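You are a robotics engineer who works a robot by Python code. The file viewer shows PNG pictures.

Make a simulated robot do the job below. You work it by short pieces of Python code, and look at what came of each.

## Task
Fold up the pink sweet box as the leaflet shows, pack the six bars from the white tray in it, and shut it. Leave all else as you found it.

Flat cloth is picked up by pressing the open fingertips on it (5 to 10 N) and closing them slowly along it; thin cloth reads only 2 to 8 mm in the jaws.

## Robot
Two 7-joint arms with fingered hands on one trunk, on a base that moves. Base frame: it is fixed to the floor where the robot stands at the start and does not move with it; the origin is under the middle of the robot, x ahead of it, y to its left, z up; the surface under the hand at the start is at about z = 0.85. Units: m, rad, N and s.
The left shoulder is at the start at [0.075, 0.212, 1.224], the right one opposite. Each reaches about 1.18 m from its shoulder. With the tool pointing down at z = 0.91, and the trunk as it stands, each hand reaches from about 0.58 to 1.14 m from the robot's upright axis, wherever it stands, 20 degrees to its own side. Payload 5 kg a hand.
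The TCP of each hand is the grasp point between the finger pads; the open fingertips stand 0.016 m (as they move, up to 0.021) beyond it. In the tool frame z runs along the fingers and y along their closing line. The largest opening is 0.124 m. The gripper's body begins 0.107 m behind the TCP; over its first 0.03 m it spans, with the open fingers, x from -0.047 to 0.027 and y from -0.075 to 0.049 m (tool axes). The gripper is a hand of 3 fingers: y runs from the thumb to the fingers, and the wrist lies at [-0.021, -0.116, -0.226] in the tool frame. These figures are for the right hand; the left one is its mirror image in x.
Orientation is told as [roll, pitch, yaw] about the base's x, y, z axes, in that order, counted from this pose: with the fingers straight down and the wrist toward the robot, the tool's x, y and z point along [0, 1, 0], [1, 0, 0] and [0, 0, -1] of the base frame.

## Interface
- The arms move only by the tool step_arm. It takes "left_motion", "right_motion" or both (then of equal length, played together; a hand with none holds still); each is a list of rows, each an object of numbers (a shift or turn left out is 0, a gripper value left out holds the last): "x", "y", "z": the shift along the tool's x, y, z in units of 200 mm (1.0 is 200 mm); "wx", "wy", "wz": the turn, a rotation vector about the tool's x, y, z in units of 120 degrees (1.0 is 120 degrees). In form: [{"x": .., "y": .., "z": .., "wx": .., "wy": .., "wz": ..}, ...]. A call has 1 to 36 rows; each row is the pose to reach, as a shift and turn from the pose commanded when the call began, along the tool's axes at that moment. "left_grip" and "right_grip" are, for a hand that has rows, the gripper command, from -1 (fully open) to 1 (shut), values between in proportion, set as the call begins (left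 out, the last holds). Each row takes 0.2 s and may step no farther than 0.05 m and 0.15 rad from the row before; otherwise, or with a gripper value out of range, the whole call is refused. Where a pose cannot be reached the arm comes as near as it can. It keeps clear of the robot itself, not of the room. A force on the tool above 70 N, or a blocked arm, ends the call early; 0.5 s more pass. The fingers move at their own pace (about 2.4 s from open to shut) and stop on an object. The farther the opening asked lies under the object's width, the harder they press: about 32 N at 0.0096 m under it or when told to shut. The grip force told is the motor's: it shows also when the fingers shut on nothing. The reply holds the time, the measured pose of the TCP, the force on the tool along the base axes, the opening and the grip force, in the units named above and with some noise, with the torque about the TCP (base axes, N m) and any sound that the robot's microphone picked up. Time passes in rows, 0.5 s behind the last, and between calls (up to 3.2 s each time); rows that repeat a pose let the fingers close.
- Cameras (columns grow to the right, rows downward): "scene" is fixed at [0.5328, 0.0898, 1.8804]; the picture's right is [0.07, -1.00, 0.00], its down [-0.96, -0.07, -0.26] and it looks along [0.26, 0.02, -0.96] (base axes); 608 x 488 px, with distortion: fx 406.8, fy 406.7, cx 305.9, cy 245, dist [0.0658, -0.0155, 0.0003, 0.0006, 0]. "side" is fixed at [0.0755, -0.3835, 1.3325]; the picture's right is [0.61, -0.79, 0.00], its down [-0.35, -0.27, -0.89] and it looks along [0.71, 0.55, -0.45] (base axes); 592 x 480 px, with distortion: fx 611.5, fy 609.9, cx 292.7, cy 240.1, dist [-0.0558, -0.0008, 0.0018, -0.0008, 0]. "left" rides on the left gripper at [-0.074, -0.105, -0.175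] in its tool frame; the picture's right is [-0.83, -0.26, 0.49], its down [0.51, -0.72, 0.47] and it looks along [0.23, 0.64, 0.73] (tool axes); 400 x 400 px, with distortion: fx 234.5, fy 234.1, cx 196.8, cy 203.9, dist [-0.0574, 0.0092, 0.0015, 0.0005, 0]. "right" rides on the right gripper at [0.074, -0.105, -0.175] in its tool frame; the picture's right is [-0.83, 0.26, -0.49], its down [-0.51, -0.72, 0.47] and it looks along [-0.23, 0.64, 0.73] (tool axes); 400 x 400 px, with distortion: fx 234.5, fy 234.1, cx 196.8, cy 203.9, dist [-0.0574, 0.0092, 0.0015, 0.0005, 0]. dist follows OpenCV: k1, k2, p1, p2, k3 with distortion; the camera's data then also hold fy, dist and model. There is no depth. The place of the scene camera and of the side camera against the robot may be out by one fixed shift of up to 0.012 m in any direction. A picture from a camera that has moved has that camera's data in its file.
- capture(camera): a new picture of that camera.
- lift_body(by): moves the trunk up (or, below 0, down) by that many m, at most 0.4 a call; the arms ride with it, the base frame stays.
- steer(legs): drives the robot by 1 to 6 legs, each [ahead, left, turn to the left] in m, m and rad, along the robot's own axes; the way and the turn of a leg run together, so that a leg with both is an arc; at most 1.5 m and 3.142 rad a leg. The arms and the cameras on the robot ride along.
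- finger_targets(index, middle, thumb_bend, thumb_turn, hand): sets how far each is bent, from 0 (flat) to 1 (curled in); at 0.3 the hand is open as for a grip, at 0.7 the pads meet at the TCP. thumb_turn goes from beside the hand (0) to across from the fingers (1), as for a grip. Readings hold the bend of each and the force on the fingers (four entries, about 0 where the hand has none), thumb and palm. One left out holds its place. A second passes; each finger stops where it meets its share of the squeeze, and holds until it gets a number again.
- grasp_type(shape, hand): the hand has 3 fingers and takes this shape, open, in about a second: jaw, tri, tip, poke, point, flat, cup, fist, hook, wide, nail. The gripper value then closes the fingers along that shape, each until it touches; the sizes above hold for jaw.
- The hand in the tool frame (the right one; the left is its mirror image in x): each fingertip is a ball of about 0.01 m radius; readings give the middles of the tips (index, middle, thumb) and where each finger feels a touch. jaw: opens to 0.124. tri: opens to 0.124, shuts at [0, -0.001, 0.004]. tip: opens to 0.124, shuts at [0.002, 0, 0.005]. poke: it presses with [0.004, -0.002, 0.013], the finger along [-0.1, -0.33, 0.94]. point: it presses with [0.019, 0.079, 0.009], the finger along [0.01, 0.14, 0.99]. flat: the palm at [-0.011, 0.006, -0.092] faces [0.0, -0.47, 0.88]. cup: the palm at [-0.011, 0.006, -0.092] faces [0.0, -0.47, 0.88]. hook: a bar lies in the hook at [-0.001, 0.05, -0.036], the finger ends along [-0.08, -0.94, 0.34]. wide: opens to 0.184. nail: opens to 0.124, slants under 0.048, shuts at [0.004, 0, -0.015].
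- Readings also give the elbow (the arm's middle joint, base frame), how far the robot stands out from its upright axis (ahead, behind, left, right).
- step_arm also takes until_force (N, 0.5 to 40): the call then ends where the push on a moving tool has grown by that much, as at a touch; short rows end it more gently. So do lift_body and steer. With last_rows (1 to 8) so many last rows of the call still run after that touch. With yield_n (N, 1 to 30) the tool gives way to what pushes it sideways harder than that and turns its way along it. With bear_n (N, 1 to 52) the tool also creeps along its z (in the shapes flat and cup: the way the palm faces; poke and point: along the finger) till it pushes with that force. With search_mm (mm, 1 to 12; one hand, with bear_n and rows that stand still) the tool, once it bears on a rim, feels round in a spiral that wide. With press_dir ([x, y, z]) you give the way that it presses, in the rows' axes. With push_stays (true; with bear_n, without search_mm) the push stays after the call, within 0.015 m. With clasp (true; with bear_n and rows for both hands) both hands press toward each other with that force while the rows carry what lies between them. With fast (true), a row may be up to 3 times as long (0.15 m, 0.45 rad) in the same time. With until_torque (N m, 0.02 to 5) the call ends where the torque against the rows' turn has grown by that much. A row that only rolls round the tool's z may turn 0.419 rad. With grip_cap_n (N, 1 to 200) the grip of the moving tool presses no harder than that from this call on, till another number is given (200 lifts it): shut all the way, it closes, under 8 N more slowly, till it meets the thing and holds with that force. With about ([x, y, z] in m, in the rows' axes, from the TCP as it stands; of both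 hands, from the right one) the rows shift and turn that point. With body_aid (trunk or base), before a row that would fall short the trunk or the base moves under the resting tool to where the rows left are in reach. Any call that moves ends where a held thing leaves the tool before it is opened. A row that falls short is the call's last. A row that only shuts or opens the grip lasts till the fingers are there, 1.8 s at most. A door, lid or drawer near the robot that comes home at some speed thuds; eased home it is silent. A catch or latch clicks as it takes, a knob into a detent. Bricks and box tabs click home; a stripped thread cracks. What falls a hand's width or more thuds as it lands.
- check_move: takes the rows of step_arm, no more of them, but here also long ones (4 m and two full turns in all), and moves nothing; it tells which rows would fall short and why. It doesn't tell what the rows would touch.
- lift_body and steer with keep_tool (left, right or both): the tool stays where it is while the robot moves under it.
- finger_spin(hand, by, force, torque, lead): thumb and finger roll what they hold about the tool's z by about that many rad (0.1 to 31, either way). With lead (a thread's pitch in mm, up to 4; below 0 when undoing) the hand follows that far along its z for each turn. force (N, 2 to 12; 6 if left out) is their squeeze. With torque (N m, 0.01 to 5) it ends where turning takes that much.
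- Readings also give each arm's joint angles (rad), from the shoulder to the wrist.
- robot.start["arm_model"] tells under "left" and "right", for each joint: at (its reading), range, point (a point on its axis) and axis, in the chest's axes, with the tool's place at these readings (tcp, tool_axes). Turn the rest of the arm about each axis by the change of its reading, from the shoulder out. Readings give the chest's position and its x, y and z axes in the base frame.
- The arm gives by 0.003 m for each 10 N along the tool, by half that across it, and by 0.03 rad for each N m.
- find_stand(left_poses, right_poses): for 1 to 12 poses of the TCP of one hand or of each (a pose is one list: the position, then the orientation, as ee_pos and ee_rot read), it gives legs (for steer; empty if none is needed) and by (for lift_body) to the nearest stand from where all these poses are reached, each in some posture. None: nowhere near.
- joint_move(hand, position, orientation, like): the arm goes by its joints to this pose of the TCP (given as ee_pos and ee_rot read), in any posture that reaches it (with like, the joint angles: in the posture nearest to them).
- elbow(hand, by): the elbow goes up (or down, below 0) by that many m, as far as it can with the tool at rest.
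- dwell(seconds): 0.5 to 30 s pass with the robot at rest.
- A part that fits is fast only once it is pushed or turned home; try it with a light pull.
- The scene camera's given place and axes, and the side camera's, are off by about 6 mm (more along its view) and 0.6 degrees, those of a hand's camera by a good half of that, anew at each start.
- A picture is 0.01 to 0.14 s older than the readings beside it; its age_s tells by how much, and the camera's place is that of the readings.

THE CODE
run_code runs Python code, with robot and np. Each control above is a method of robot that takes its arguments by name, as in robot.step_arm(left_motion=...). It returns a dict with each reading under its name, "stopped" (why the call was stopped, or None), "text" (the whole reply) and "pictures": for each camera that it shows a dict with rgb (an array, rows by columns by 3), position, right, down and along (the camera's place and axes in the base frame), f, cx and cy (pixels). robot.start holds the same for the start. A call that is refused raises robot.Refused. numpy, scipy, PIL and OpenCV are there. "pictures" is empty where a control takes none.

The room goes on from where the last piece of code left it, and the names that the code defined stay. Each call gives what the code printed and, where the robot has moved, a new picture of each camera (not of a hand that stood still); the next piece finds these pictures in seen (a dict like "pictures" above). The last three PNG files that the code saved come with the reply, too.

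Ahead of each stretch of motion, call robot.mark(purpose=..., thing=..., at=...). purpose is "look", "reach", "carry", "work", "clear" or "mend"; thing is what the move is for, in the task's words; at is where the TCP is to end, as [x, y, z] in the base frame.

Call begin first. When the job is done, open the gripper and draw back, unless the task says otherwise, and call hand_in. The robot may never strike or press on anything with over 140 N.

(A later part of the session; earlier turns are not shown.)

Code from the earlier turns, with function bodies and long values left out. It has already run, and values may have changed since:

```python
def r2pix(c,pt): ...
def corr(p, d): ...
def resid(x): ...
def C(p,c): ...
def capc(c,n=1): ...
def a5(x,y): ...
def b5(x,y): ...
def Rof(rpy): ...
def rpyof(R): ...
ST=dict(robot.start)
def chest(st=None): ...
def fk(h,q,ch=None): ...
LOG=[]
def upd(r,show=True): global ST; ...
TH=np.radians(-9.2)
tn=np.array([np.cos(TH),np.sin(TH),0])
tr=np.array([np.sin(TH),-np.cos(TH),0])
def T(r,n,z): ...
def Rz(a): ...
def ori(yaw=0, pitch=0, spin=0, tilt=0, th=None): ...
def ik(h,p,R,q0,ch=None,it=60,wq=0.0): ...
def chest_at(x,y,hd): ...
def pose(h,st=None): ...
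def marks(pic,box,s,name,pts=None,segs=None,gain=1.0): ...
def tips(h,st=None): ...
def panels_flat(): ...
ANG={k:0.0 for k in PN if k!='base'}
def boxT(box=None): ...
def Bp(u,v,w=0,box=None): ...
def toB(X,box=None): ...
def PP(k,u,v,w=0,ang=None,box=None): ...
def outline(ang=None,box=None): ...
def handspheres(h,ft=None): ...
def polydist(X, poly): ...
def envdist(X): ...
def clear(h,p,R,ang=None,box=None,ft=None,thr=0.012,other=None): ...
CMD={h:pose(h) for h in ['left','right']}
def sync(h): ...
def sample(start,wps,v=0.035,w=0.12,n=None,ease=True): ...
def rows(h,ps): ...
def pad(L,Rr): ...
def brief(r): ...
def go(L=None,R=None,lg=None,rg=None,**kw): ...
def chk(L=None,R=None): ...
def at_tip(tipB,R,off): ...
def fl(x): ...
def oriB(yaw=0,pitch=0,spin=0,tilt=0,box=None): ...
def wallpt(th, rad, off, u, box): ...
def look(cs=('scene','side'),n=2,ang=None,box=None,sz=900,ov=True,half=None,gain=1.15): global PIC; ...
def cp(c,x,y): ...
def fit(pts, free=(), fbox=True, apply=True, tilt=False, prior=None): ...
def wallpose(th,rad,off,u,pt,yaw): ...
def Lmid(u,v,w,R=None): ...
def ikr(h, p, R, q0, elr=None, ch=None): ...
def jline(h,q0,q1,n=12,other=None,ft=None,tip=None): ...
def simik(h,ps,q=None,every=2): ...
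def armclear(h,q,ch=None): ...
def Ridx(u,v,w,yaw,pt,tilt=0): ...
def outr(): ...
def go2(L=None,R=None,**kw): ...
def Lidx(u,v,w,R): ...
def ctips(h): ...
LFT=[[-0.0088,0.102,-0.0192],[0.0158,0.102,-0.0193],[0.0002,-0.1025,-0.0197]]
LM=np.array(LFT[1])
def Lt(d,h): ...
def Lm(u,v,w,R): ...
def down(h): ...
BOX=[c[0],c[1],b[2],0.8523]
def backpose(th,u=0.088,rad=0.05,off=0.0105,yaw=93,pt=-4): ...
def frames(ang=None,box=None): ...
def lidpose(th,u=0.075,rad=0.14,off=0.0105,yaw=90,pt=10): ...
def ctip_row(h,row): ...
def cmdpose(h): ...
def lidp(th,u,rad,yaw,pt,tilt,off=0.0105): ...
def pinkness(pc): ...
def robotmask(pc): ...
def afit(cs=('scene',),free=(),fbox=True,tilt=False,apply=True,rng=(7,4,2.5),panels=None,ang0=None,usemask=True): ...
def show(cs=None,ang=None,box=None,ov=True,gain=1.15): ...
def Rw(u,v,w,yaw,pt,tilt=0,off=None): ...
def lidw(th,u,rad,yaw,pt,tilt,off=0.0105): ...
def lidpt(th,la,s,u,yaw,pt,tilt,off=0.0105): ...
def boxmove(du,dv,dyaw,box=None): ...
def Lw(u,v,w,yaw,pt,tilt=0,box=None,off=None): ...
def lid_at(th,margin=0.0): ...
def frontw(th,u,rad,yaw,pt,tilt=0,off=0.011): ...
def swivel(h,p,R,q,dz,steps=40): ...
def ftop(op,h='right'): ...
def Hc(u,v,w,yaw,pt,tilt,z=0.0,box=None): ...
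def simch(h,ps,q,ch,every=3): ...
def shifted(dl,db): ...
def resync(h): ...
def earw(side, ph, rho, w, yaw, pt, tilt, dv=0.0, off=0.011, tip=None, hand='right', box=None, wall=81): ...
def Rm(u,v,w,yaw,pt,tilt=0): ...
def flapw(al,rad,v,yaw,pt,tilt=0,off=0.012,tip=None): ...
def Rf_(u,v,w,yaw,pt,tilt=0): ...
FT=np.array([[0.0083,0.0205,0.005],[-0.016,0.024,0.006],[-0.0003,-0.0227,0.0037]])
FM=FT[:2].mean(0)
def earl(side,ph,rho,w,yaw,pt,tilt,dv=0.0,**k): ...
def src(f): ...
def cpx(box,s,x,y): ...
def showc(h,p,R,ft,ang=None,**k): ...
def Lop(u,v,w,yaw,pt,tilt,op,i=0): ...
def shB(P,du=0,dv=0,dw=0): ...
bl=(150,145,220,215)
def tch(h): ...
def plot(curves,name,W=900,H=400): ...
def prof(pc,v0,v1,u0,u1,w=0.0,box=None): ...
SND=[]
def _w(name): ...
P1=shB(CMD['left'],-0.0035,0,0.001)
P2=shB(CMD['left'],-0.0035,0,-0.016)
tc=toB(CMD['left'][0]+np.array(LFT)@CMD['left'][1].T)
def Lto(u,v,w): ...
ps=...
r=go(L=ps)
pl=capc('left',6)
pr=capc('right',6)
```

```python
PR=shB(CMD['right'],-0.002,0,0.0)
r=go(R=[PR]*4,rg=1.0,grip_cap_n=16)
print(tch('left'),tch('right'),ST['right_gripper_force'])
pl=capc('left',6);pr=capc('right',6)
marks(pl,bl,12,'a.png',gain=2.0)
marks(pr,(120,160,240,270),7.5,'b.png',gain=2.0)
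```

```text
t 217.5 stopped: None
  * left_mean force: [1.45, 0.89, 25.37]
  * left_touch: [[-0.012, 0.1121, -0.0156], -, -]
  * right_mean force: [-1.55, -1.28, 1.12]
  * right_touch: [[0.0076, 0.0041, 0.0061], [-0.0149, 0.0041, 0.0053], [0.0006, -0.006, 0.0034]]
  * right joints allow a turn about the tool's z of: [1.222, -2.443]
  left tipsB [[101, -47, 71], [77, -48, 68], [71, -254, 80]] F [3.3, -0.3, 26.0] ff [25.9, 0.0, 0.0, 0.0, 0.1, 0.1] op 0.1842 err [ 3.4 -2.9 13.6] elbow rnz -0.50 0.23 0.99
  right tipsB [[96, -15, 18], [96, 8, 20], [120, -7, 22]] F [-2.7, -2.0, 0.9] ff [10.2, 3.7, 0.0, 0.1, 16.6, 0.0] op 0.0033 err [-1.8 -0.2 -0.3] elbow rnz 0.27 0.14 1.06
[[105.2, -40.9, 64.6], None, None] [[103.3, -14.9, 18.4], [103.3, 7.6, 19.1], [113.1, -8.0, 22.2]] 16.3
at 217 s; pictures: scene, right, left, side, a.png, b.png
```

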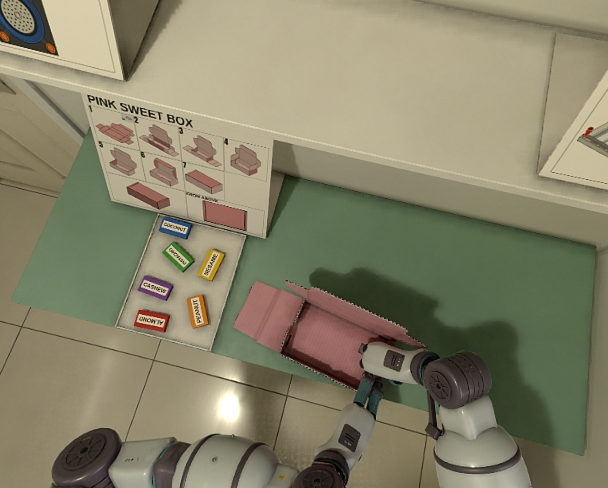

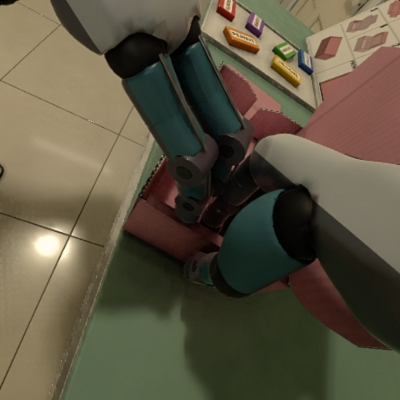

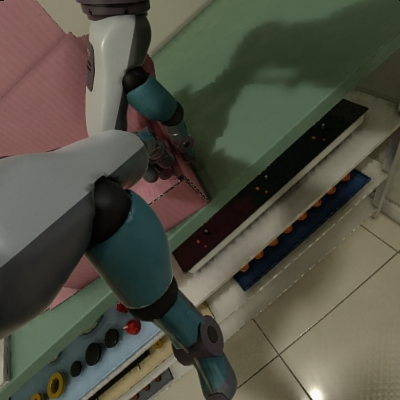

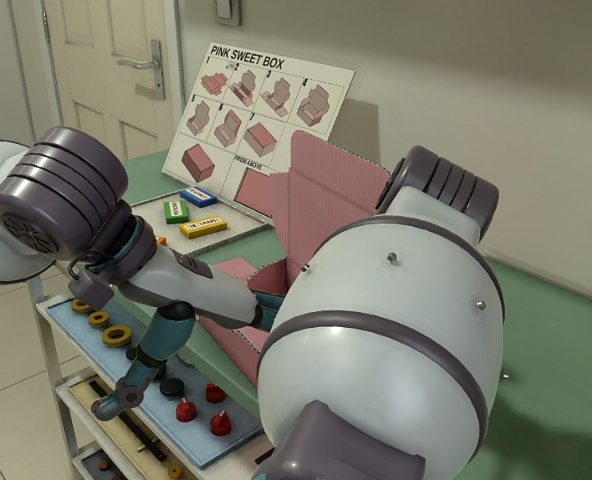

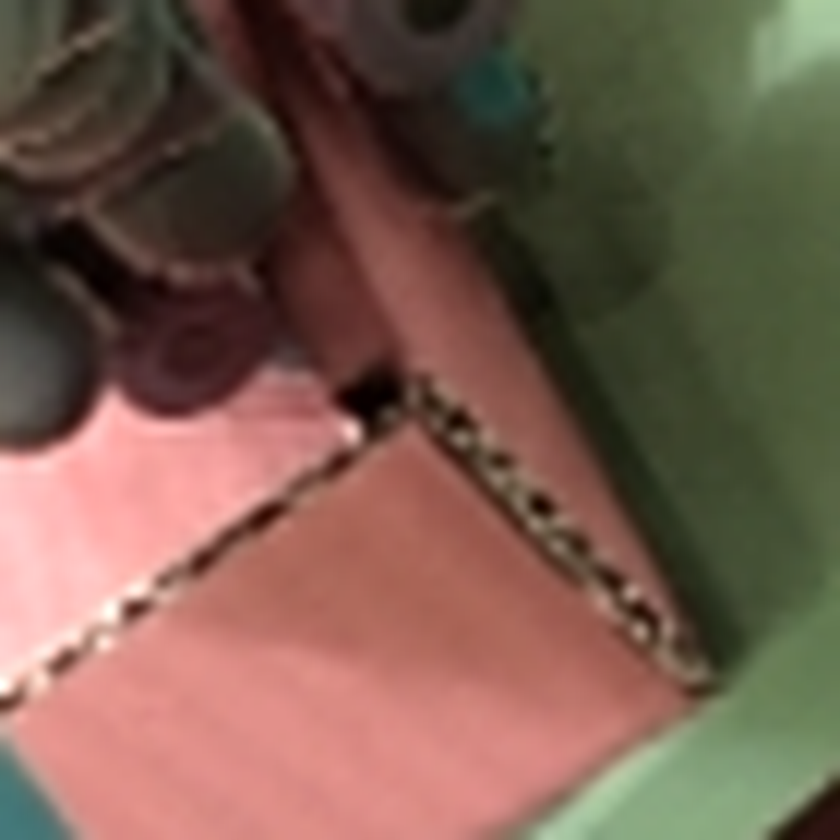

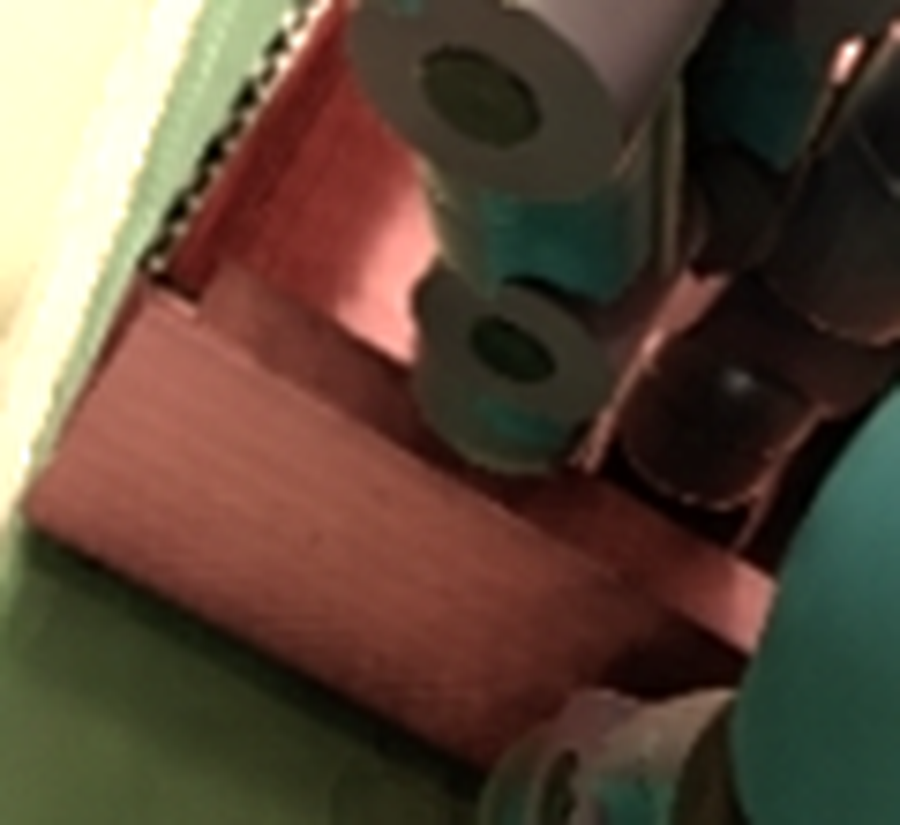

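```python
import linecache
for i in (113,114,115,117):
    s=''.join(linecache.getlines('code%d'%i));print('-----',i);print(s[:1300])
for L_ in LOG:
    if 150<L_['clock']<176:
        p,R=pose('right',L_);print(L_['clock'],'r,n',round(p@tr,3),round(p@tn,3),round(p[2],3),'op',L_['right_opening'],'F',L_['right_force'],'ff',L_['right_finger forces'],'LF',L_['left_force'],np.round(L_['right_joint angles'],2))
```

```text
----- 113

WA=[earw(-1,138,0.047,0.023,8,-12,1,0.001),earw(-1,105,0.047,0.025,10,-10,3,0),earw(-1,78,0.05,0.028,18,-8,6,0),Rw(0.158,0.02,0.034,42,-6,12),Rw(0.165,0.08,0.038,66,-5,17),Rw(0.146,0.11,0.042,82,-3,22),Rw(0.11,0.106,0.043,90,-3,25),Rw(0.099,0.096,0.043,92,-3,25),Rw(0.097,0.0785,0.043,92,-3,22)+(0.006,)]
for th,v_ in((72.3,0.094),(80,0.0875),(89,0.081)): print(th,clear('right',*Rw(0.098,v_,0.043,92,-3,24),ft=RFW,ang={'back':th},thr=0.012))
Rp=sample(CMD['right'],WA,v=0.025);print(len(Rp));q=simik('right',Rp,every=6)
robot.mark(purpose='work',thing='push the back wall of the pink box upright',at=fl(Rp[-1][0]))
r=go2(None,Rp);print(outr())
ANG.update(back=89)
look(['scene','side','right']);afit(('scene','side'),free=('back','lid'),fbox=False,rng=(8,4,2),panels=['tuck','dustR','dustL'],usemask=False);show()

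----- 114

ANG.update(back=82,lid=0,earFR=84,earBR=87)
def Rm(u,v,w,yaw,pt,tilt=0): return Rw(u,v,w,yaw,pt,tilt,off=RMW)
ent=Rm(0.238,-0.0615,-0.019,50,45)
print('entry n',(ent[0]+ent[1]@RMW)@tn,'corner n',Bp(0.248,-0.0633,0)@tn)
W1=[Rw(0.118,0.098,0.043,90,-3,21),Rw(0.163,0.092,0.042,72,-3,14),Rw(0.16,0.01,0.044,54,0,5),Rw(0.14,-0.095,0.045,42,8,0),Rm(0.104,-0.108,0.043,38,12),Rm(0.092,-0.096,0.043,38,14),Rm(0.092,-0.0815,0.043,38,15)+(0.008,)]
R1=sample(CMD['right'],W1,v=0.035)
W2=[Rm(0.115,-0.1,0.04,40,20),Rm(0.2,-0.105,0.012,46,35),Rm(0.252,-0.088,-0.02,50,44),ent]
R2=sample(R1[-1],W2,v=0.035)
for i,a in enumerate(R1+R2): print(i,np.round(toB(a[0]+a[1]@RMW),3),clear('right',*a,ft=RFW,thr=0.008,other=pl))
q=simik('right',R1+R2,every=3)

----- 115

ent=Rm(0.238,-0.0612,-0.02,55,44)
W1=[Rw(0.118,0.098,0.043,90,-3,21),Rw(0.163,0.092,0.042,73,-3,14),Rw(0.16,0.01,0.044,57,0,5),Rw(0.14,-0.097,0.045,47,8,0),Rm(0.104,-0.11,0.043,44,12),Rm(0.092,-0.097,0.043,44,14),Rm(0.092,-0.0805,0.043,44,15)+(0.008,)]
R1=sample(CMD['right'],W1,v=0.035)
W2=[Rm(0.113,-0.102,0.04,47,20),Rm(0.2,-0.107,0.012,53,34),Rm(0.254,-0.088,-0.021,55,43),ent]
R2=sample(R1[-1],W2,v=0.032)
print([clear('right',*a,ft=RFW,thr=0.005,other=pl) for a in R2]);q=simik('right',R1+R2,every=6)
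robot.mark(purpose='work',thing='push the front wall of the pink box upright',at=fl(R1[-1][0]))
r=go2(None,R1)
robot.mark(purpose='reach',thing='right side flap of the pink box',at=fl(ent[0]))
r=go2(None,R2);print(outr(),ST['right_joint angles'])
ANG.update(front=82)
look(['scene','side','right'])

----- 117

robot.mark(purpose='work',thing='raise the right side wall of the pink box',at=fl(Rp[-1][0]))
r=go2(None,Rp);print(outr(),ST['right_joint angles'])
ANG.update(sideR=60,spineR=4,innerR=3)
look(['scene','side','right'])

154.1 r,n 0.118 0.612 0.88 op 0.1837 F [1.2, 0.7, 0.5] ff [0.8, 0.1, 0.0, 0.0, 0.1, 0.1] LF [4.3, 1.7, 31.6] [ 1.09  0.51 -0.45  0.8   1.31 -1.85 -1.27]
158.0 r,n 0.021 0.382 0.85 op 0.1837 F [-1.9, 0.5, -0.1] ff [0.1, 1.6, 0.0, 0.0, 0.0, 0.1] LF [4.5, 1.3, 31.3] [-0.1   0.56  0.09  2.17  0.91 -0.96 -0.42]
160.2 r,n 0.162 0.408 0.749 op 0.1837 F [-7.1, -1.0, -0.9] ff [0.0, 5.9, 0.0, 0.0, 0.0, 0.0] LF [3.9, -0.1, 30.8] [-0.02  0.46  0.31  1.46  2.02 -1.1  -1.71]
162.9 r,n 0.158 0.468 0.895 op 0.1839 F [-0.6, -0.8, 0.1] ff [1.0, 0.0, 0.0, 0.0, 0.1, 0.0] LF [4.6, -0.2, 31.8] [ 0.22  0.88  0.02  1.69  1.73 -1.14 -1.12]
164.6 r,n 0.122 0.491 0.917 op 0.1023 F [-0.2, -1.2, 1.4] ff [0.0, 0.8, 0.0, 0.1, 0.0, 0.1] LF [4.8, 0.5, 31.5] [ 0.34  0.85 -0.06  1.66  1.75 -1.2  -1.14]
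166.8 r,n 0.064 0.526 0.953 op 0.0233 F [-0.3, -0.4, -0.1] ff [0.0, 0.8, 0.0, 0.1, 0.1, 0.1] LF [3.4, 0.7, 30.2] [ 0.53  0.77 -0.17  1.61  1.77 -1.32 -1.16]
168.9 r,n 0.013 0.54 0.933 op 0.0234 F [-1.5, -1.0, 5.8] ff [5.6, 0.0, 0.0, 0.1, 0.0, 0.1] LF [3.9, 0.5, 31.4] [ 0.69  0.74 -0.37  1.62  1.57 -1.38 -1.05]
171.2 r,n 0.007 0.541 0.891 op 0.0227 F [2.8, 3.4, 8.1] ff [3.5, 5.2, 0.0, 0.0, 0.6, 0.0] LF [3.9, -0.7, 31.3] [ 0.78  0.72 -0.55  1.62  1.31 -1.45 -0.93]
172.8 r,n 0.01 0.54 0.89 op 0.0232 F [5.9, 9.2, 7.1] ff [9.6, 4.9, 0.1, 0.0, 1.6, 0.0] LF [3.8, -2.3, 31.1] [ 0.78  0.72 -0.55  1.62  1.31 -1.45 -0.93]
at 217 s; pictures: none, as the robot has not moved
```

```python
ANG.update(sideR=90,spineR=90,innerR=90,front=88,back=89,earFL=86,earBL=88)
look(('scene',),n=4);afit(('scene',),free=('back','front'));show()
print([ (h,np.round(toB(tips(h))*1000).tolist()) for h in('left','right')])
def boxat(r_,n_,yaw):
    c=T(r_,n_,0);return [c[0],c[1],TH+np.radians(yaw),BOX[3]]
def carry(P,b0,b1):
    O0,R0_=boxT(b0);O1,R1_=boxT(b1);Rr=R1_@R0_.T
    return (O1+Rr@(P[0]-O0),Rr@P[1])
def Lm_(u,v,w,yaw,pt,tilt=0,box=None): return Lw(u,v,w,yaw,pt,tilt,box=box,off=LM)
FML=FM*[-1,1,1];FTL=FT*[-1,1,1]
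def Lf_(u,v,w,yaw,pt,tilt=0,box=None): return Lw(u,v,w,yaw,pt,tilt,box=box,off=FML)
def flapl(al,rad,v,yaw,pt,box=None,off=0.012):
    a=np.radians(al);return Lm_(-(0.117+rad*np.cos(a)+off*np.sin(a)),v,-0.001+rad*np.sin(a)-off*np.cos(a),-yaw,pt,0,box)
for b in[(-0.07,0.56,10),(-0.03,0.56,10),(-0.09,0.555,8)]:
    B1=boxat(*b);print('BOX',b,'corner n',round(Bp(-0.248,-0.0633,0,B1)@tn,3),'r',round(Bp(-0.248,-0.0633,0,B1)@tr,3))
    simik('right',sample(CMD['right'],[carry(CMD['right'],BOX,B1)],n=6),every=9)
    W=[Lm_(-0.254,-0.09,-0.021,-55,43,box=B1),Lm_(-0.238,-0.061,-0.02,-55,44,box=B1)]+[flapl(*s,box=B1) for s in[(17,0.118,-0.052,58,43),(30,0.117,-0.032,62,38),(45,0.116,-0.015,66,30),(60,0.116,-0.004,70,19)]]+[Lf_(-0.137,-0.004,0.102,-84,24,box=B1),Lf_(-0.0855,0,0.0755,-89,11,box=B1),Lf_(-0.085,0,0.024,-90,-7,box=B1)]
    ps=sample(Lw(0.1,-0.055,0.09,-6,-8),W[:1],n=12);q=ST['left_joint angles']
    for P in ps: q=ik('left',*P,q)[0]
    for i,P in enumerate(W):
        q,e,pts,mg=ik('left',*P,q);X=P[0]+P[1]@LFT[2]
        print(i,np.round(q,2),round(e,4),'el %.2f %.2f %.2f'%(pts[3]@tr,pts[3]@tn,pts[3][2]),{k:v for k,v in armclear('left',q).items() if k in('table','tray','leaflet')},{k:v for k,v in clear('left',*P,box=B1,ft=LFT if i<6 else FTL,thr=0.025).items() if k.split('-')[1] in('table','tray','leaflet')})
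```

```text
scene crop (212, 256, 451, 417) scale 3.8
box r -0.1008 n 0.5606 yaw -10.8 [0.8523] {'back': 89.7, 'front': 89.5} n 147 med res 0.24 {'sc.front': 24}
[('left', [[107.0, -40.0, 71.0], [83.0, -41.0, 68.0], [81.0, -247.0, 80.0]]), ('right', [[102.0, -8.0, 18.0], [101.0, 15.0, 20.0], [126.0, 1.0, 22.0]])]
BOX (-0.07, 0.56, 10) corner n 0.455 r -0.303
0 [ 0.79  0.71 -0.56  1.59  1.31 -1.46 -0.98] 0.0 el 0.26 0.15 1.06 {}
5 [ 0.93  0.66 -0.63  1.37  1.39 -1.61 -1.37] 0.0001 el 0.24 0.19 1.08 {}
0 [-0.02  0.66 -0.48  1.86 -0.83  0.22  1.23] 0.0 el -0.74 -0.14 0.97 {} {}
1 [ 0.06  0.63 -0.51  1.81 -0.83  0.22  1.25] 0.0 el -0.72 -0.11 0.96 {} {'index-table': 23.4, 'middle-table': 6.1}
2 [ 0.17  0.76 -0.63  1.88 -0.83  0.15  1.37] 0.0001 el -0.77 -0.07 1.00 {} {'index-table': 24.6, 'middle-table': 15.2}
3 [ 0.48  0.94 -0.96  1.92 -0.82  0.05  1.56] 0.0 el -0.83 0.02 1.07 {} {}
4 [ 1.13  1.04 -1.62  1.97 -0.65 -0.08  1.67] 0.0 el -0.85 0.13 1.19 {} {}
5 [ 1.77  0.9  -2.23  2.   -0.32 -0.14  1.65] 0.0 el -0.81 0.23 1.33 {} {}
6 [ 1.74  0.74 -2.05  1.81 -0.34  0.15  1.65] 0.0 el -0.76 0.29 1.32 {} {}
7 [ 1.95  0.44 -2.31  1.69 -0.3   0.17  1.82] 0.0 el -0.64 0.36 1.40 {} {}
8 [ 2.07  0.13 -2.56  1.59 -0.37  0.22  2.13] 0.0 el -0.50 0.38 1.46 {} {'index-table': 17.0, 'middle-table': 15.6, 'thumb-table': 23.6}
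BOX (-0.03, 0.56, 10) corner n 0.455 r -0.263
0 [ 0.79  0.71 -0.56  1.59  1.31 -1.46 -0.99] 0.0 el 0.26 0.14 1.06 {}
5 [ 0.93  0.7  -0.61  1.33  1.41 -1.62 -1.43] 0.0002 el 0.26 0.19 1.09 {}
0 [ 0.02  0.63 -0.56  1.87 -0.89  0.14  1.27] 0.0 el -0.72 -0.13 0.96 {} {}
1 [ 0.1   0.6  -0.59  1.81 -0.89  0.16  1.28] 0.0 el -0.71 -0.10 0.95 {} {'index-table': 23.4, 'middle-table': 6.1}
2 [ 0.24  0.74 -0.74  1.89 -0.87  0.07  1.41] 0.0001 el -0.76 -0.05 0.99 {} {'index-table': 24.6, 'middle-table': 15.2}
3 [ 0.6   0.91 -1.11  1.93 -0.79 -0.06  1.56] 0.0 el -0.82 0.05 1.07 {} {}
4 [ 1.18  0.97 -1.68  1.98 -0.5  -0.16  1.54] 0.0 el -0.83 0.16 1.18 {} {}
5 [ 1.73  0.84 -2.18  2.01 -0.13 -0.2   1.48] 0.0 el -0.79 0.26 1.32 {} {}
6 [ 1.76  0.65 -2.09  1.8  -0.11  0.09  1.48] 0.0 el -0.72 0.31 1.33 {} {}
7 [ 1.97  0.34 -2.35  1.66 -0.03  0.14  1.63] 0.0 el -0.59 0.37 1.41 {} {}
8 [ 2.07  0.05 -2.57  1.55 -0.29  0.22  2.11] 0.0 el -0.46 0.38 1.46 {} {'index-table': 17.0, 'middle-table': 15.6, 'thumb-table': 23.6}
BOX (-0.09, 0.555, 8) corner n 0.458 r -0.327
0 [ 0.79  0.71 -0.56  1.59  1.3  -1.46 -0.97] 0.0002 el 0.26 0.15 1.06 {}
5 [ 0.91  0.66 -0.63  1.42  1.38 -1.59 -1.3 ] 0.0001 el 0.24 0.19 1.07 {}
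0 [ 0.01  0.72 -0.49  1.83 -0.67  0.27  1.12] 0.0 el -0.76 -0.13 0.99 {} {}
1 [ 0.08  0.69 -0.53  1.78 -0.67  0.27  1.14] 0.0 el -0.75 -0.10 0.98 {} {'index-table': 21.2, 'middle-table': 3.2}
2 [ 0.19  0.81 -0.63  1.85 -0.67  0.22  1.25] 0.0 el -0.79 -0.06 1.01 {} {'index-table': 23.1, 'middle-table': 14.6}
3 [ 0.46  0.96 -0.9   1.89 -0.69  0.14  1.44] 0.0 el -0.83 0.01 1.07 {} {}
4 [ 1.06  1.07 -1.51  1.94 -0.71  0.03  1.7 ] 0.0002 el -0.86 0.11 1.18 {} {}
5 [ 1.77  0.94 -2.23  1.98 -0.55 -0.05  1.84] 0.0001 el -0.83 0.22 1.33 {} {}
6 [ 1.66  0.79 -1.95  1.8  -0.58  0.25  1.83] 0.0 el -0.77 0.27 1.30 {} {}
7 [ 1.88  0.52 -2.21  1.69 -0.61  0.26  2.03] 0.0 el -0.67 0.35 1.38 {} {}
8 [ 2.03  0.22 -2.5   1.6  -0.61  0.27  2.25] 0.0 el -0.54 0.38 1.45 {} {'index-table': 17.0, 'middle-table': 15.6, 'thumb-table': 23.6}
at 217 s; pictures: a.png
```

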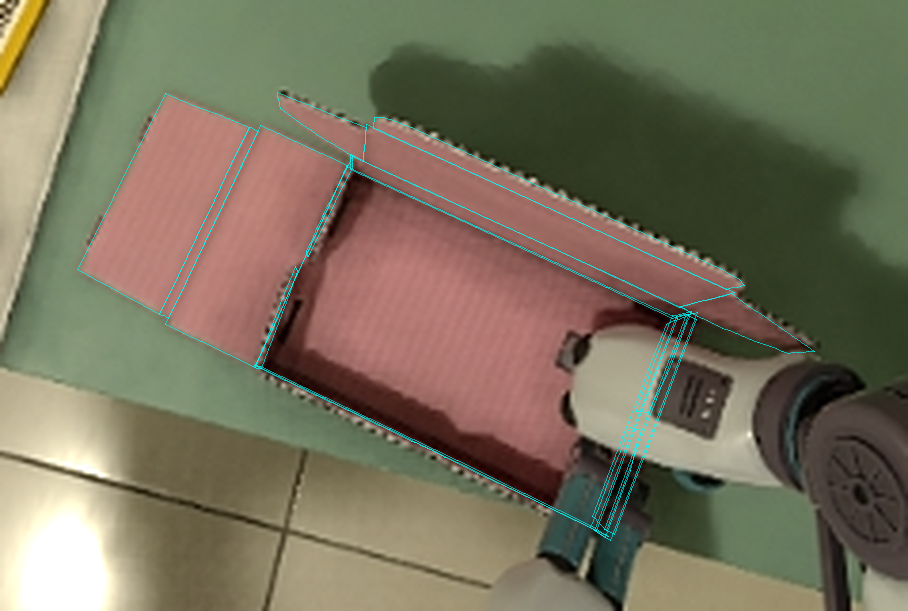

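```python
def tryflap(b,spec,ent,verbose=True,q0=None):
    B1=boxat(*b);print('BOX',b,'corner n',round(Bp(-0.248,-0.0633,0,B1)@tn,3),'r',round(Bp(-0.248,-0.0633,0,B1)@tr,3),ent)
    W=[Lm_(-0.256,-0.09,-0.022,-ent[0],ent[1],box=B1),Lm_(-0.236,-0.058,-0.023,-ent[0],ent[1],box=B1)]+[flapl(*s,box=B1) for s in spec]+[Lf_(-0.137,-0.004,0.102,-84,22,box=B1),Lf_(-0.0855,0,0.0755,-89,11,box=B1),Lf_(-0.085,0,0.024,-90,-7,box=B1)]
    ps=sample(Lw(0.1,-0.055,0.09,-6,-8),W[:1],n=12);q=ST['left_joint angles'] if q0 is None else q0
    for P in ps: q=ik('left',*P,q)[0]
    Pp=W[0]
    for i,P in enumerate(W):
        for P_ in sample(Pp,[P],n=4,ease=False): q,e,pts,mg=ik('left',*P_,q)
        Pp=P
        print(i,np.round(q,2),round(e,4),'el %.2f %.2f %.2f'%(pts[3]@tr,pts[3]@tn,pts[3][2]),{k:v for k,v in armclear('left',q).items() if k in('table','tray','leaflet')},{k:v for k,v in clear('left',*P,box=B1,ft=LFT if i<6 else FTL,thr=0.025).items() if k.split('-')[1] in('table','tray','leaflet')})
tryflap((-0.07,0.556,12),[(17,0.118,-0.052,52,30),(30,0.117,-0.032,58,26),(45,0.116,-0.015,64,21),(60,0.116,-0.004,70,15)],(48,30))
tryflap((-0.07,0.556,12),[(17,0.118,-0.052,36,30),(30,0.117,-0.032,46,26),(45,0.116,-0.015,58,21),(60,0.116,-0.004,70,15)],(30,31))
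tryflap((-0.06,0.585,22),[(17,0.118,-0.052,52,30),(30,0.117,-0.032,58,26),(45,0.116,-0.015,64,21),(60,0.116,-0.004,70,15)],(48,30))
```

```text
BOX (-0.07, 0.556, 12) corner n 0.443 r -0.299 (48, 30)
0 [ 0.28  0.94 -1.01  2.08 -0.67 -0.4   1.35] 0.0 el -0.83 -0.04 1.05 {} {}
1 [ 0.38  0.91 -1.06  2.03 -0.59 -0.41  1.3 ] 0.0001 el -0.81 -0.01 1.04 {} {'middle-table': 14.5}
2 [ 0.51  0.99 -1.13  2.1  -0.45 -0.38  1.25] 0.0 el -0.84 0.02 1.08 {} {'middle-table': 20.3}
3 [ 0.83  1.05 -1.37  2.1  -0.14 -0.34  1.09] 0.0 el -0.85 0.08 1.14 {} {}
4 [ 1.23  1.05 -1.68  2.09  0.22 -0.31  0.9 ] 0.0 el -0.85 0.14 1.21 {} {}
5 [ 1.63  0.96 -2.02  2.06  0.57 -0.27  0.73] 0.0 el -0.83 0.21 1.29 {} {}
6 [ 1.88  0.68 -2.24  1.86  0.74  0.08  0.69] 0.0 el -0.73 0.31 1.37 {} {}
7 [ 2.05  0.35 -2.48  1.73  0.8   0.15  0.85] 0.0 el -0.60 0.36 1.45 {} {}
8 [ 2.08  0.13 -2.56  1.62 -0.45  0.18  2.24] 0.0 el -0.50 0.38 1.46 {} {'index-table': 17.0, 'middle-table': 15.6, 'thumb-table': 23.6}
BOX (-0.07, 0.556, 12) corner n 0.443 r -0.299 (30, 31)
0 [ 0.42  0.86 -1.28  2.11 -0.83 -0.91  1.57] 0.0 el -0.80 -0.00 1.03 {} {}
1 [ 0.47  0.81 -1.27  2.07 -0.76 -0.89  1.53] 0.0001 el -0.78 0.02 1.02 {} {'index-table': 22.1, 'middle-table': 14.5}
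2 [ 0.56  0.9  -1.28  2.16 -0.62 -0.81  1.45] 0.0 el -0.81 0.04 1.06 {} {'middle-table': 20.3}
3 [ 0.76  0.99 -1.35  2.17 -0.33 -0.64  1.29] 0.0 el -0.84 0.07 1.11 {} {}
4 [ 1.1   1.04 -1.56  2.14  0.1  -0.45  1.  ] 0.0 el -0.85 0.13 1.18 {} {}
5 [ 1.59  0.97 -1.98  2.06  0.62 -0.28  0.66] 0.0 el -0.83 0.20 1.29 {} {}
6 [ 1.89  0.67 -2.26  1.86  0.83  0.09  0.6 ] 0.0 el -0.73 0.31 1.37 {} {}
7 [ 2.06  0.34 -2.5   1.73  0.88  0.17  0.78] 0.0 el -0.59 0.37 1.45 {} {}
8 [ 2.08  0.13 -2.56  1.62 -0.45  0.18  2.24] 0.0 el -0.50 0.38 1.46 {} {'index-table': 17.0, 'middle-table': 15.6, 'thumb-table': 23.6}
BOX (-0.06, 0.585, 22) corner n 0.433 r -0.266 (48, 30)
0 [ 0.41  0.85 -1.25  2.12 -0.77 -0.77  1.46] 0.0 el -0.79 -0.01 1.02 {} {}
1 [ 0.47  0.82 -1.25  2.07 -0.7  -0.75  1.44] 0.0001 el -0.78 0.02 1.02 {} {'middle-table': 21.9}
2 [ 0.56  0.89 -1.26  2.15 -0.57 -0.71  1.36] 0.0 el -0.81 0.04 1.05 {} {}
3 [ 0.74  0.95 -1.34  2.17 -0.29 -0.64  1.22] 0.0 el -0.83 0.08 1.10 {} {}
4 [ 0.99  0.98 -1.46  2.18  0.05 -0.59  1.03] 0.0 el -0.83 0.13 1.15 {} {}
5 [ 1.26  0.96 -1.62  2.15  0.42 -0.58  0.82] 0.0 el -0.83 0.18 1.20 {} {}
6 [ 1.55  0.77 -1.81  1.93  0.77 -0.27  0.55] 0.0001 el -0.76 0.27 1.26 {} {}
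7 [ 1.84  0.5  -2.14  1.76  1.15 -0.2   0.41] 0.0001 el -0.66 0.35 1.36 {} {}
8 [ 1.95  0.25 -2.34  1.61  1.68 -0.32  0.1 ] 0.0 el -0.55 0.38 1.41 {} {'index-table': 17.0, 'middle-table': 15.6, 'thumb-table': 23.6}
at 217 s; pictures: none, as the robot has not moved
```

```python
def tryflap2(b,spec,ent,tl=0,pre=None,show_=True):
    B1=boxat(*b);print('BOX',b,'corner n',round(Bp(-0.248,-0.0633,0,B1)@tn,3),'r',round(Bp(-0.248,-0.0633,0,B1)@tr,3),ent,tl)
    def fl_(al,rad,v,yaw,pt,t):
        a=np.radians(al);return Lm_(-(0.117+rad*np.cos(a)+0.012*np.sin(a)),v,-0.001+rad*np.sin(a)-0.012*np.cos(a),-yaw,pt,t,B1)
    W=[Lm_(-0.262,-0.085,-0.022,-ent[0],ent[1],tl,box=B1),Lm_(-0.236,-0.055,-0.023,-ent[0],ent[1],tl,box=B1)]+[fl_(*s,tl*k) for s,k in zip(spec,(1,.8,.6,.4))]+[Lf_(-0.137,-0.004,0.102,-84,20,box=B1),Lf_(-0.0855,0,0.0755,-89,9,box=B1),Lf_(-0.085,0,0.024,-90,-7,box=B1)]
    ps=sample(Lw(0.1,-0.055,0.09,-6,-8),([Lm_(*pre,box=B1)] if pre else [])+W[:1],n=16);q=ST['left_joint angles']
    for P in ps: q=ik('left',*P,q)[0]
    Pp=W[0]
    for i,P in enumerate(W):
        for P_ in sample(Pp,[P],n=4,ease=False): q,e,pts,mg=ik('left',*P_,q)
        Pp=P
        if i in(0,3,5,6,8): print(i,np.round(q,2),round(e,4),'el %.2f %.2f %.2f'%(pts[3]@tr,pts[3]@tn,pts[3][2]),{k:v for k,v in armclear('left',q).items() if k in('table','tray','leaflet')},{k:v for k,v in clear('left',*P,box=B1,ft=LFT if i<6 else FTL,thr=0.025).items() if k.split('-')[1] in('table','tray','leaflet')})
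    simik('right',sample(CMD['right'],[carry(CMD['right'],BOX,B1)],n=8),every=19)
sp=[(17,0.118,-0.047,58,31),(30,0.117,-0.03,62,27),(45,0.116,-0.015,66,21),(60,0.116,-0.004,70,15)]
tryflap2((-0.08,0.61,30),sp,(55,32))
tryflap2((-0.08,0.625,36),sp,(55,32))
tryflap2((-0.08,0.585,22),sp,(55,30),pre=(-0.24,-0.13,0.08,-60,-8))
tryflap2((-0.08,0.556,12),sp,(55,30),pre=(-0.24,-0.13,0.08,-60,-8))
```

```text
BOX (-0.08, 0.61, 30) corner n 0.431 r -0.263 (55, 32) 0
0 [ 0.4   0.84 -1.26  2.1  -0.85 -0.79  1.52] 0.0 el -0.79 -0.01 1.02 {} {}
3 [ 0.7   0.93 -1.32  2.18 -0.37 -0.72  1.27] 0.0 el -0.82 0.07 1.08 {} {}
5 [ 1.12  0.94 -1.48  2.2   0.29 -0.75  0.93] 0.0 el -0.82 0.16 1.17 {} {}
6 [ 1.39  0.79 -1.6   1.97  0.66 -0.48  0.63] 0.0 el -0.77 0.25 1.21 {} {}
8 [ 1.66  0.44 -1.91  1.63  1.28 -0.68  0.27] 0.0 el -0.63 0.36 1.29 {} {'index-table': 17.0, 'middle-table': 15.6, 'thumb-table': 23.6}
0 [ 0.81  0.7  -0.57  1.57  1.31 -1.47 -1.  ] 0.0 el 0.26 0.15 1.06 {}
7 [ 1.18  0.45 -0.77  0.92  1.36 -1.74 -1.83] 0.0 el 0.15 0.29 1.13 {'lid': 0.012, 'tuck': 0.0, 'dustR': -0.008}
BOX (-0.08, 0.625, 36) corner n 0.428 r -0.243 (55, 32) 0
0 [ 0.47  0.75 -1.37  2.09 -0.85 -0.99  1.54] 0.0 el -0.76 0.02 1.00 {} {}
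3 [ 0.71  0.85 -1.36  2.2  -0.42 -0.9   1.33] 0.0 el -0.79 0.08 1.06 {} {}
5 [ 1.05  0.87 -1.43  2.23  0.2  -0.91  1.03] 0.0 el -0.80 0.17 1.13 {} {}
6 [ 1.29  0.76 -1.49  2.    0.51 -0.61  0.76] 0.0 el -0.76 0.24 1.18 {} {}
8 [ 1.56  0.45 -1.76  1.62  1.15 -0.8   0.38] 0.0 el -0.63 0.35 1.25 {} {'index-table': 17.0, 'middle-table': 15.6, 'thumb-table': 23.6}
0 [ 0.81  0.69 -0.57  1.56  1.31 -1.47 -1.01] 0.0 el 0.26 0.15 1.06 {}
7 [ 1.27  0.38 -0.81  0.73  1.33 -1.77 -1.99] 0.0 el 0.12 0.32 1.15 {'lid': -0.004, 'tuck': -0.021, 'dustR': -0.012}
BOX (-0.08, 0.585, 22) corner n 0.433 r -0.286 (55, 30) 0
0 [ 0.1   0.83 -0.8   2.1  -0.52 -0.41  1.07] 0.0 el -0.79 -0.10 1.01 {} {}
3 [ 0.53  0.97 -1.06  2.14 -0.09 -0.46  0.92] 0.0 el -0.83 0.03 1.08 {} {}
5 [ 1.06  0.99 -1.38  2.15  0.55 -0.6   0.6 ] 0.0 el -0.84 0.14 1.17 {} {}
6 [ 1.38  0.81 -1.58  1.93  1.04 -0.4   0.18] 0.0001 el -0.78 0.24 1.22 {} {}
8 [ 1.56  0.48 -1.76  1.63  1.33 -0.77  0.02] 0.0 el -0.65 0.34 1.25 {} {'index-table': 17.0, 'middle-table': 15.6, 'thumb-table': 23.6}
0 [ 0.8   0.7  -0.57  1.58  1.31 -1.46 -0.98] 0.0 el 0.26 0.15 1.06 {}
7 [ 1.07  0.55 -0.71  1.14  1.38 -1.7  -1.62] 0.0002 el 0.20 0.25 1.10 {'dustR': 0.008}
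BOX (-0.08, 0.556, 12) corner n 0.443 r -0.309 (55, 30) 0
0 [ 0.13  0.92 -0.74  2.03  0.01 -0.16  0.6 ] 0.0 el -0.82 -0.08 1.04 {} {}
3 [ 0.68  1.05 -1.16  2.06  0.31 -0.22  0.57] 0.0 el -0.85 0.05 1.12 {} {}
5 [ 1.34  1.03 -1.67  2.06  0.9  -0.37  0.27] 0.0 el -0.85 0.17 1.23 {} {}
6 [ 1.63  0.79 -1.88  1.86  1.79 -0.24 -0.51] 0.0002 el -0.77 0.27 1.29 {} {}
8 [ 1.78  0.42 -2.08  1.63  1.68 -0.55 -0.24] 0.0 el -0.62 0.37 1.34 {} {'index-table': 17.0, 'middle-table': 15.6, 'thumb-table': 23.6}
0 [ 0.79  0.71 -0.56  1.6   1.3  -1.46 -0.97] 0.0001 el 0.26 0.14 1.06 {}
7 [ 0.94  0.65 -0.64  1.37  1.39 -1.62 -1.39] 0.0001 el 0.24 0.20 1.08 {}
at 217 s; pictures: none, as the robot has not moved
```

```python
for ent,sp in[((44,30),[(17,0.118,-0.047,48,29),(30,0.117,-0.03,55,25),(45,0.116,-0.015,62,20),(60,0.116,-0.004,70,14)]),((50,26),[(17,0.118,-0.047,54,25),(30,0.117,-0.03,60,22),(45,0.116,-0.015,66,18),(60,0.116,-0.004,72,13)])]:
  for tl in(0,-15,15):
    tryflap2((-0.10,0.566,15),sp,ent,tl,pre=(-0.24,-0.13,0.07,-62,-10))
```

```text
BOX (-0.1, 0.566, 15) corner n 0.441 r -0.323 (44, 30) 0
0 [-0.02  0.8  -0.65  2.1  -0.47 -0.38  0.99] 0.0 el -0.78 -0.14 1.01 {} {}
3 [ 0.51  1.02 -1.    2.14  0.05 -0.43  0.81] 0.0 el -0.85 0.02 1.10 {} {}
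5 [ 1.21  1.06 -1.51  2.09  0.88 -0.46  0.27] 0.0 el -0.86 0.14 1.21 {} {}
6 [ 1.46  0.85 -1.67  1.89  1.55 -0.34 -0.35] 0.0001 el -0.79 0.24 1.24 {} {}
8 [ 1.6   0.52 -1.81  1.64  1.47 -0.74 -0.19] 0.0 el -0.66 0.34 1.27 {} {'index-table': 17.0, 'middle-table': 15.6, 'thumb-table': 23.6}
0 [ 0.79  0.7  -0.57  1.59  1.3  -1.46 -0.97] 0.0002 el 0.26 0.15 1.06 {}
7 [ 0.98  0.6  -0.67  1.31  1.38 -1.64 -1.43] 0.0001 el 0.22 0.22 1.08 {'tuck': 0.018, 'dustR': 0.022}
BOX (-0.1, 0.566, 15) corner n 0.441 r -0.323 (44, 30) -15
0 [-0.04  0.79 -0.59  2.08 -0.18 -0.26  0.96] 0.0 el -0.78 -0.14 1.01 {} {}
3 [ 0.55  1.04 -1.04  2.11  0.25 -0.32  0.85] 0.0 el -0.85 0.02 1.11 {} {}
5 [ 1.37  1.06 -1.69  2.06  1.06 -0.36  0.24] 0.0 el -0.86 0.16 1.24 {} {}
6 [ 1.57  0.84 -1.81  1.89  1.61 -0.26 -0.35] 0.0001 el -0.79 0.25 1.27 {} {}
8 [ 1.69  0.49 -1.94  1.64  1.55 -0.64 -0.18] 0.0 el -0.65 0.35 1.30 {} {'index-table': 17.0, 'middle-table': 15.6, 'thumb-table': 23.6}
0 [ 0.79  0.7  -0.57  1.59  1.3  -1.46 -0.97] 0.0002 el 0.26 0.15 1.06 {}
7 [ 0.98  0.6  -0.67  1.31  1.38 -1.64 -1.43] 0.0001 el 0.22 0.22 1.08 {'tuck': 0.018, 'dustR': 0.022}
BOX (-0.1, 0.566, 15) corner n 0.441 r -0.323 (44, 30) 15
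0 [ 0.05  0.83 -0.77  2.11 -0.7  -0.54  1.  ] 0.0 el -0.79 -0.11 1.02 {} {}
3 [ 0.48  0.99 -1.    2.17 -0.13 -0.54  0.76] 0.0 el -0.84 0.01 1.09 {} {}
5 [ 1.1   1.05 -1.4   2.12  0.72 -0.53  0.29] 0.0 el -0.85 0.13 1.19 {} {}
6 [ 1.41  0.85 -1.6   1.89  1.53 -0.38 -0.35] 0.0001 el -0.79 0.23 1.23 {} {}
8 [ 1.55  0.53 -1.75  1.64  1.44 -0.78 -0.2 ] 0.0 el -0.67 0.33 1.25 {} {'index-table': 17.0, 'middle-table': 15.6, 'thumb-table': 23.6}
0 [ 0.79  0.7  -0.57  1.59  1.3  -1.46 -0.97] 0.0002 el 0.26 0.15 1.06 {}
7 [ 0.98  0.6  -0.67  1.31  1.38 -1.64 -1.43] 0.0001 el 0.22 0.22 1.08 {'tuck': 0.018, 'dustR': 0.022}
BOX (-0.1, 0.566, 15) corner n 0.441 r -0.323 (50, 26) 0
0 [ 0.08  0.9  -0.72  2.12 -0.2  -0.37  0.82] 0.0 el -0.82 -0.10 1.04 {} {}
3 [ 0.63  1.06 -1.1   2.13  0.3  -0.39  0.62] 0.0 el -0.86 0.04 1.12 {} {}
5 [ 1.2   1.05 -1.49  2.07  1.   -0.48  0.14] 0.0 el -0.86 0.14 1.21 {} {}
6 [ 1.38  0.85 -1.56  1.89  1.52 -0.4  -0.35] 0.0 el -0.79 0.23 1.22 {} {}
8 [ 1.52  0.53 -1.71  1.64  1.42 -0.81 -0.2 ] 0.0 el -0.67 0.33 1.24 {} {'index-table': 17.0, 'middle-table': 15.6, 'thumb-table': 23.6}
0 [ 0.79  0.7  -0.57  1.59  1.3  -1.46 -0.97] 0.0002 el 0.26 0.15 1.06 {}
7 [ 0.98  0.6  -0.67  1.31  1.38 -1.64 -1.43] 0.0001 el 0.22 0.22 1.08 {'tuck': 0.018, 'dustR': 0.022}
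BOX (-0.1, 0.566, 15) corner n 0.441 r -0.323 (50, 26) -15
0 [ 0.09  0.92 -0.71  2.08  0.13 -0.24  0.77] 0.0 el -0.82 -0.09 1.05 {} {}
3 [ 0.74  1.09 -1.2   2.09  0.57 -0.27  0.59] 0.0 el -0.87 0.05 1.15 {} {}
5 [ 1.34  1.05 -1.64  2.04  1.21 -0.4   0.07] 0.0 el -0.85 0.16 1.24 {} {}
6 [ 1.44  0.85 -1.64  1.89  1.54 -0.36 -0.35] 0.0 el -0.79 0.24 1.24 {} {}
8 [ 1.58  0.52 -1.79  1.64  1.46 -0.75 -0.19] 0.0 el -0.66 0.34 1.26 {} {'index-table': 17.0, 'middle-table': 15.6, 'thumb-table': 23.6}
0 [ 0.79  0.7  -0.57  1.59  1.3  -1.46 -0.97] 0.0002 el 0.26 0.15 1.06 {}
7 [ 0.98  0.6  -0.67  1.31  1.38 -1.64 -1.43] 0.0001 el 0.22 0.22 1.08 {'tuck': 0.018, 'dustR': 0.022}
BOX (-0.1, 0.566, 15) corner n 0.441 r -0.323 (50, 26) 15
0 [ 0.11  0.9  -0.79  2.14 -0.48 -0.51  0.84] 0.0 el -0.82 -0.09 1.04 {} {}
3 [ 0.57  1.03 -1.06  2.16  0.07 -0.5   0.61] 0.0 el -0.85 0.03 1.11 {} {}
5 [ 1.12  1.05 -1.4   2.11  0.82 -0.53  0.19] 0.0 el -0.85 0.13 1.19 {} {}
6 [ 1.35  0.85 -1.53  1.89  1.51 -0.42 -0.35] 0.0 el -0.79 0.23 1.21 {} {}
8 [ 1.5   0.53 -1.68  1.64  1.41 -0.82 -0.2 ] 0.0 el -0.67 0.33 1.23 {} {'index-table': 17.0, 'middle-table': 15.6, 'thumb-table': 23.6}
0 [ 0.79  0.7  -0.57  1.59  1.3  -1.46 -0.97] 0.0002 el 0.26 0.15 1.06 {}
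7 [ 0.98  0.6  -0.67  1.31  1.38 -1.64 -1.43] 0.0001 el 0.22 0.22 1.08 {'tuck': 0.018, 'dustR': 0.022}
at 217 s; pictures: none, as the robot has not moved
```

```python
B0=list(BOX);B1=boxat(-0.10,0.566,15)
tc=toB(CMD['left'][0]+np.array(LFT)@CMD['left'][1].T)
Lup=shB(CMD['left'],-0.004,-0.008,0.088-tc[0,2])
WL=[Lup+(0.022,),Lw(0.05,-0.115,0.10,-10,-9,0),Lm_(-0.13,-0.16,0.085,-50,-10,3,box=B1),Lm_(-0.24,-0.14,0.06,-58,-2,6,box=B1),Lm_(-0.268,-0.098,-0.015,-46,29,10,box=B1)]
psL=sample(CMD['left'],WL,v=0.042,w=0.135)
PR1=carry(CMD['right'],B0,B1)
psR=[CMD['right']]*4+sample(CMD['right'],[PR1],n=12)
psL,psR=pad(psL,psR)
for i,(a,b) in enumerate(zip(psL,psR)):
    Rr=b[1]@CMD['right'][1].T;O0,R0_=boxT(B0);O=b[0]+Rr@(O0-CMD['right'][0]);bx=[O[0],O[1],B0[2]+np.arctan2(Rr[1,0],Rr[0,0]),B0[3]]
    X=a[0]+a[1]@LM
    print(i,'r,n,z',np.round([X@tr,X@tn,X[2]],3),clear('left',*a,box=bx,ft=LFT,thr=0.015,other=(b[0],b[1],ST['right_fingertips'])))
q=simik('left',psL,every=3);simik('right',psR,every=8);chk(psL,psR)
```

```text
0 r,n,z [-0.029  0.501  0.912] {'index-front': 12.0, 'middle-front': 14.1, 'index-earFR': -3.6, 'index-sideR': -0.7, 'index-spineR': -6.2, 'index-innerR': -7.2, 'index-HAND': 5.1, 'middle-HAND': -2.0}
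1 r,n,z [-0.031  0.497  0.934] {'index-earFR': 13.4, 'index-sideR': 11.5, 'index-spineR': 8.7, 'index-innerR': 8.7, 'index-HAND': 3.7, 'middle-HAND': -2.3}
2 r,n,z [-0.04   0.487  0.945] {'middle-HAND': 9.2}
3 r,n,z [-0.075  0.462  0.951] {}
4 r,n,z [-0.107  0.437  0.952] {}
5 r,n,z [-0.135  0.411  0.948] {}
6 r,n,z [-0.163  0.388  0.942] {}
7 r,n,z [-0.195  0.376  0.937] {}
8 r,n,z [-0.239  0.369  0.932] {}
9 r,n,z [-0.28   0.367  0.923] {}
10 r,n,z [-0.297  0.369  0.912] {}
11 r,n,z [-0.305  0.377  0.903] {}
12 r,n,z [-0.315  0.385  0.888] {}
13 r,n,z [-0.324  0.393  0.867] {}
14 r,n,z [-0.33   0.399  0.847] {}
15 r,n,z [-0.334  0.402  0.837] {}
0 [ 0.9   0.14 -1.17  1.91  0.29 -1.73  1.  ] 0.0 el -0.49 0.23 1.00 {}
3 [ 0.9   0.24 -1.13  2.11  0.37 -1.82  0.97] 0.0 el -0.54 0.23 1.00 {}
6 [ 0.84  0.5  -1.13  2.37  0.46 -1.75  0.82] 0.0 el -0.66 0.18 1.01 {}
9 [ 0.71  0.93 -1.09  2.49  0.46 -1.32  0.62] 0.0 el -0.82 0.08 1.09 {}
12 [ 0.42  1.05 -1.05  2.39 -0.05 -0.85  0.77] 0.0001 el -0.86 -0.01 1.10 {}
15 [ 0.11  0.92 -0.86  2.15 -0.69 -0.54  1.14] 0.0 el -0.82 -0.09 1.05 {}
0 [ 0.78  0.71 -0.56  1.61  1.29 -1.44 -0.93] 0.0 el 0.27 0.14 1.06 {}
8 [ 0.86  0.67 -0.6   1.49  1.34 -1.52 -1.14] 0.0 el 0.25 0.17 1.06 {}
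15 [ 0.98  0.6  -0.67  1.31  1.38 -1.64 -1.43] 0.0 el 0.22 0.22 1.08 {'tuck': 0.018, 'dustR': 0.022}
every row is in reach
left fingertips at the last pose, as now bent (base frame): [[0.432, 0.245, 0.836], [0.448, 0.265, 0.835], [0.311, 0.382, 0.738]]
right fingertips at the last pose, as now bent (base frame): [[0.578, -0.093, 0.872], [0.601, -0.089, 0.873], [0.589, -0.115, 0.876]]
at 217 s; pictures: scene, side
```

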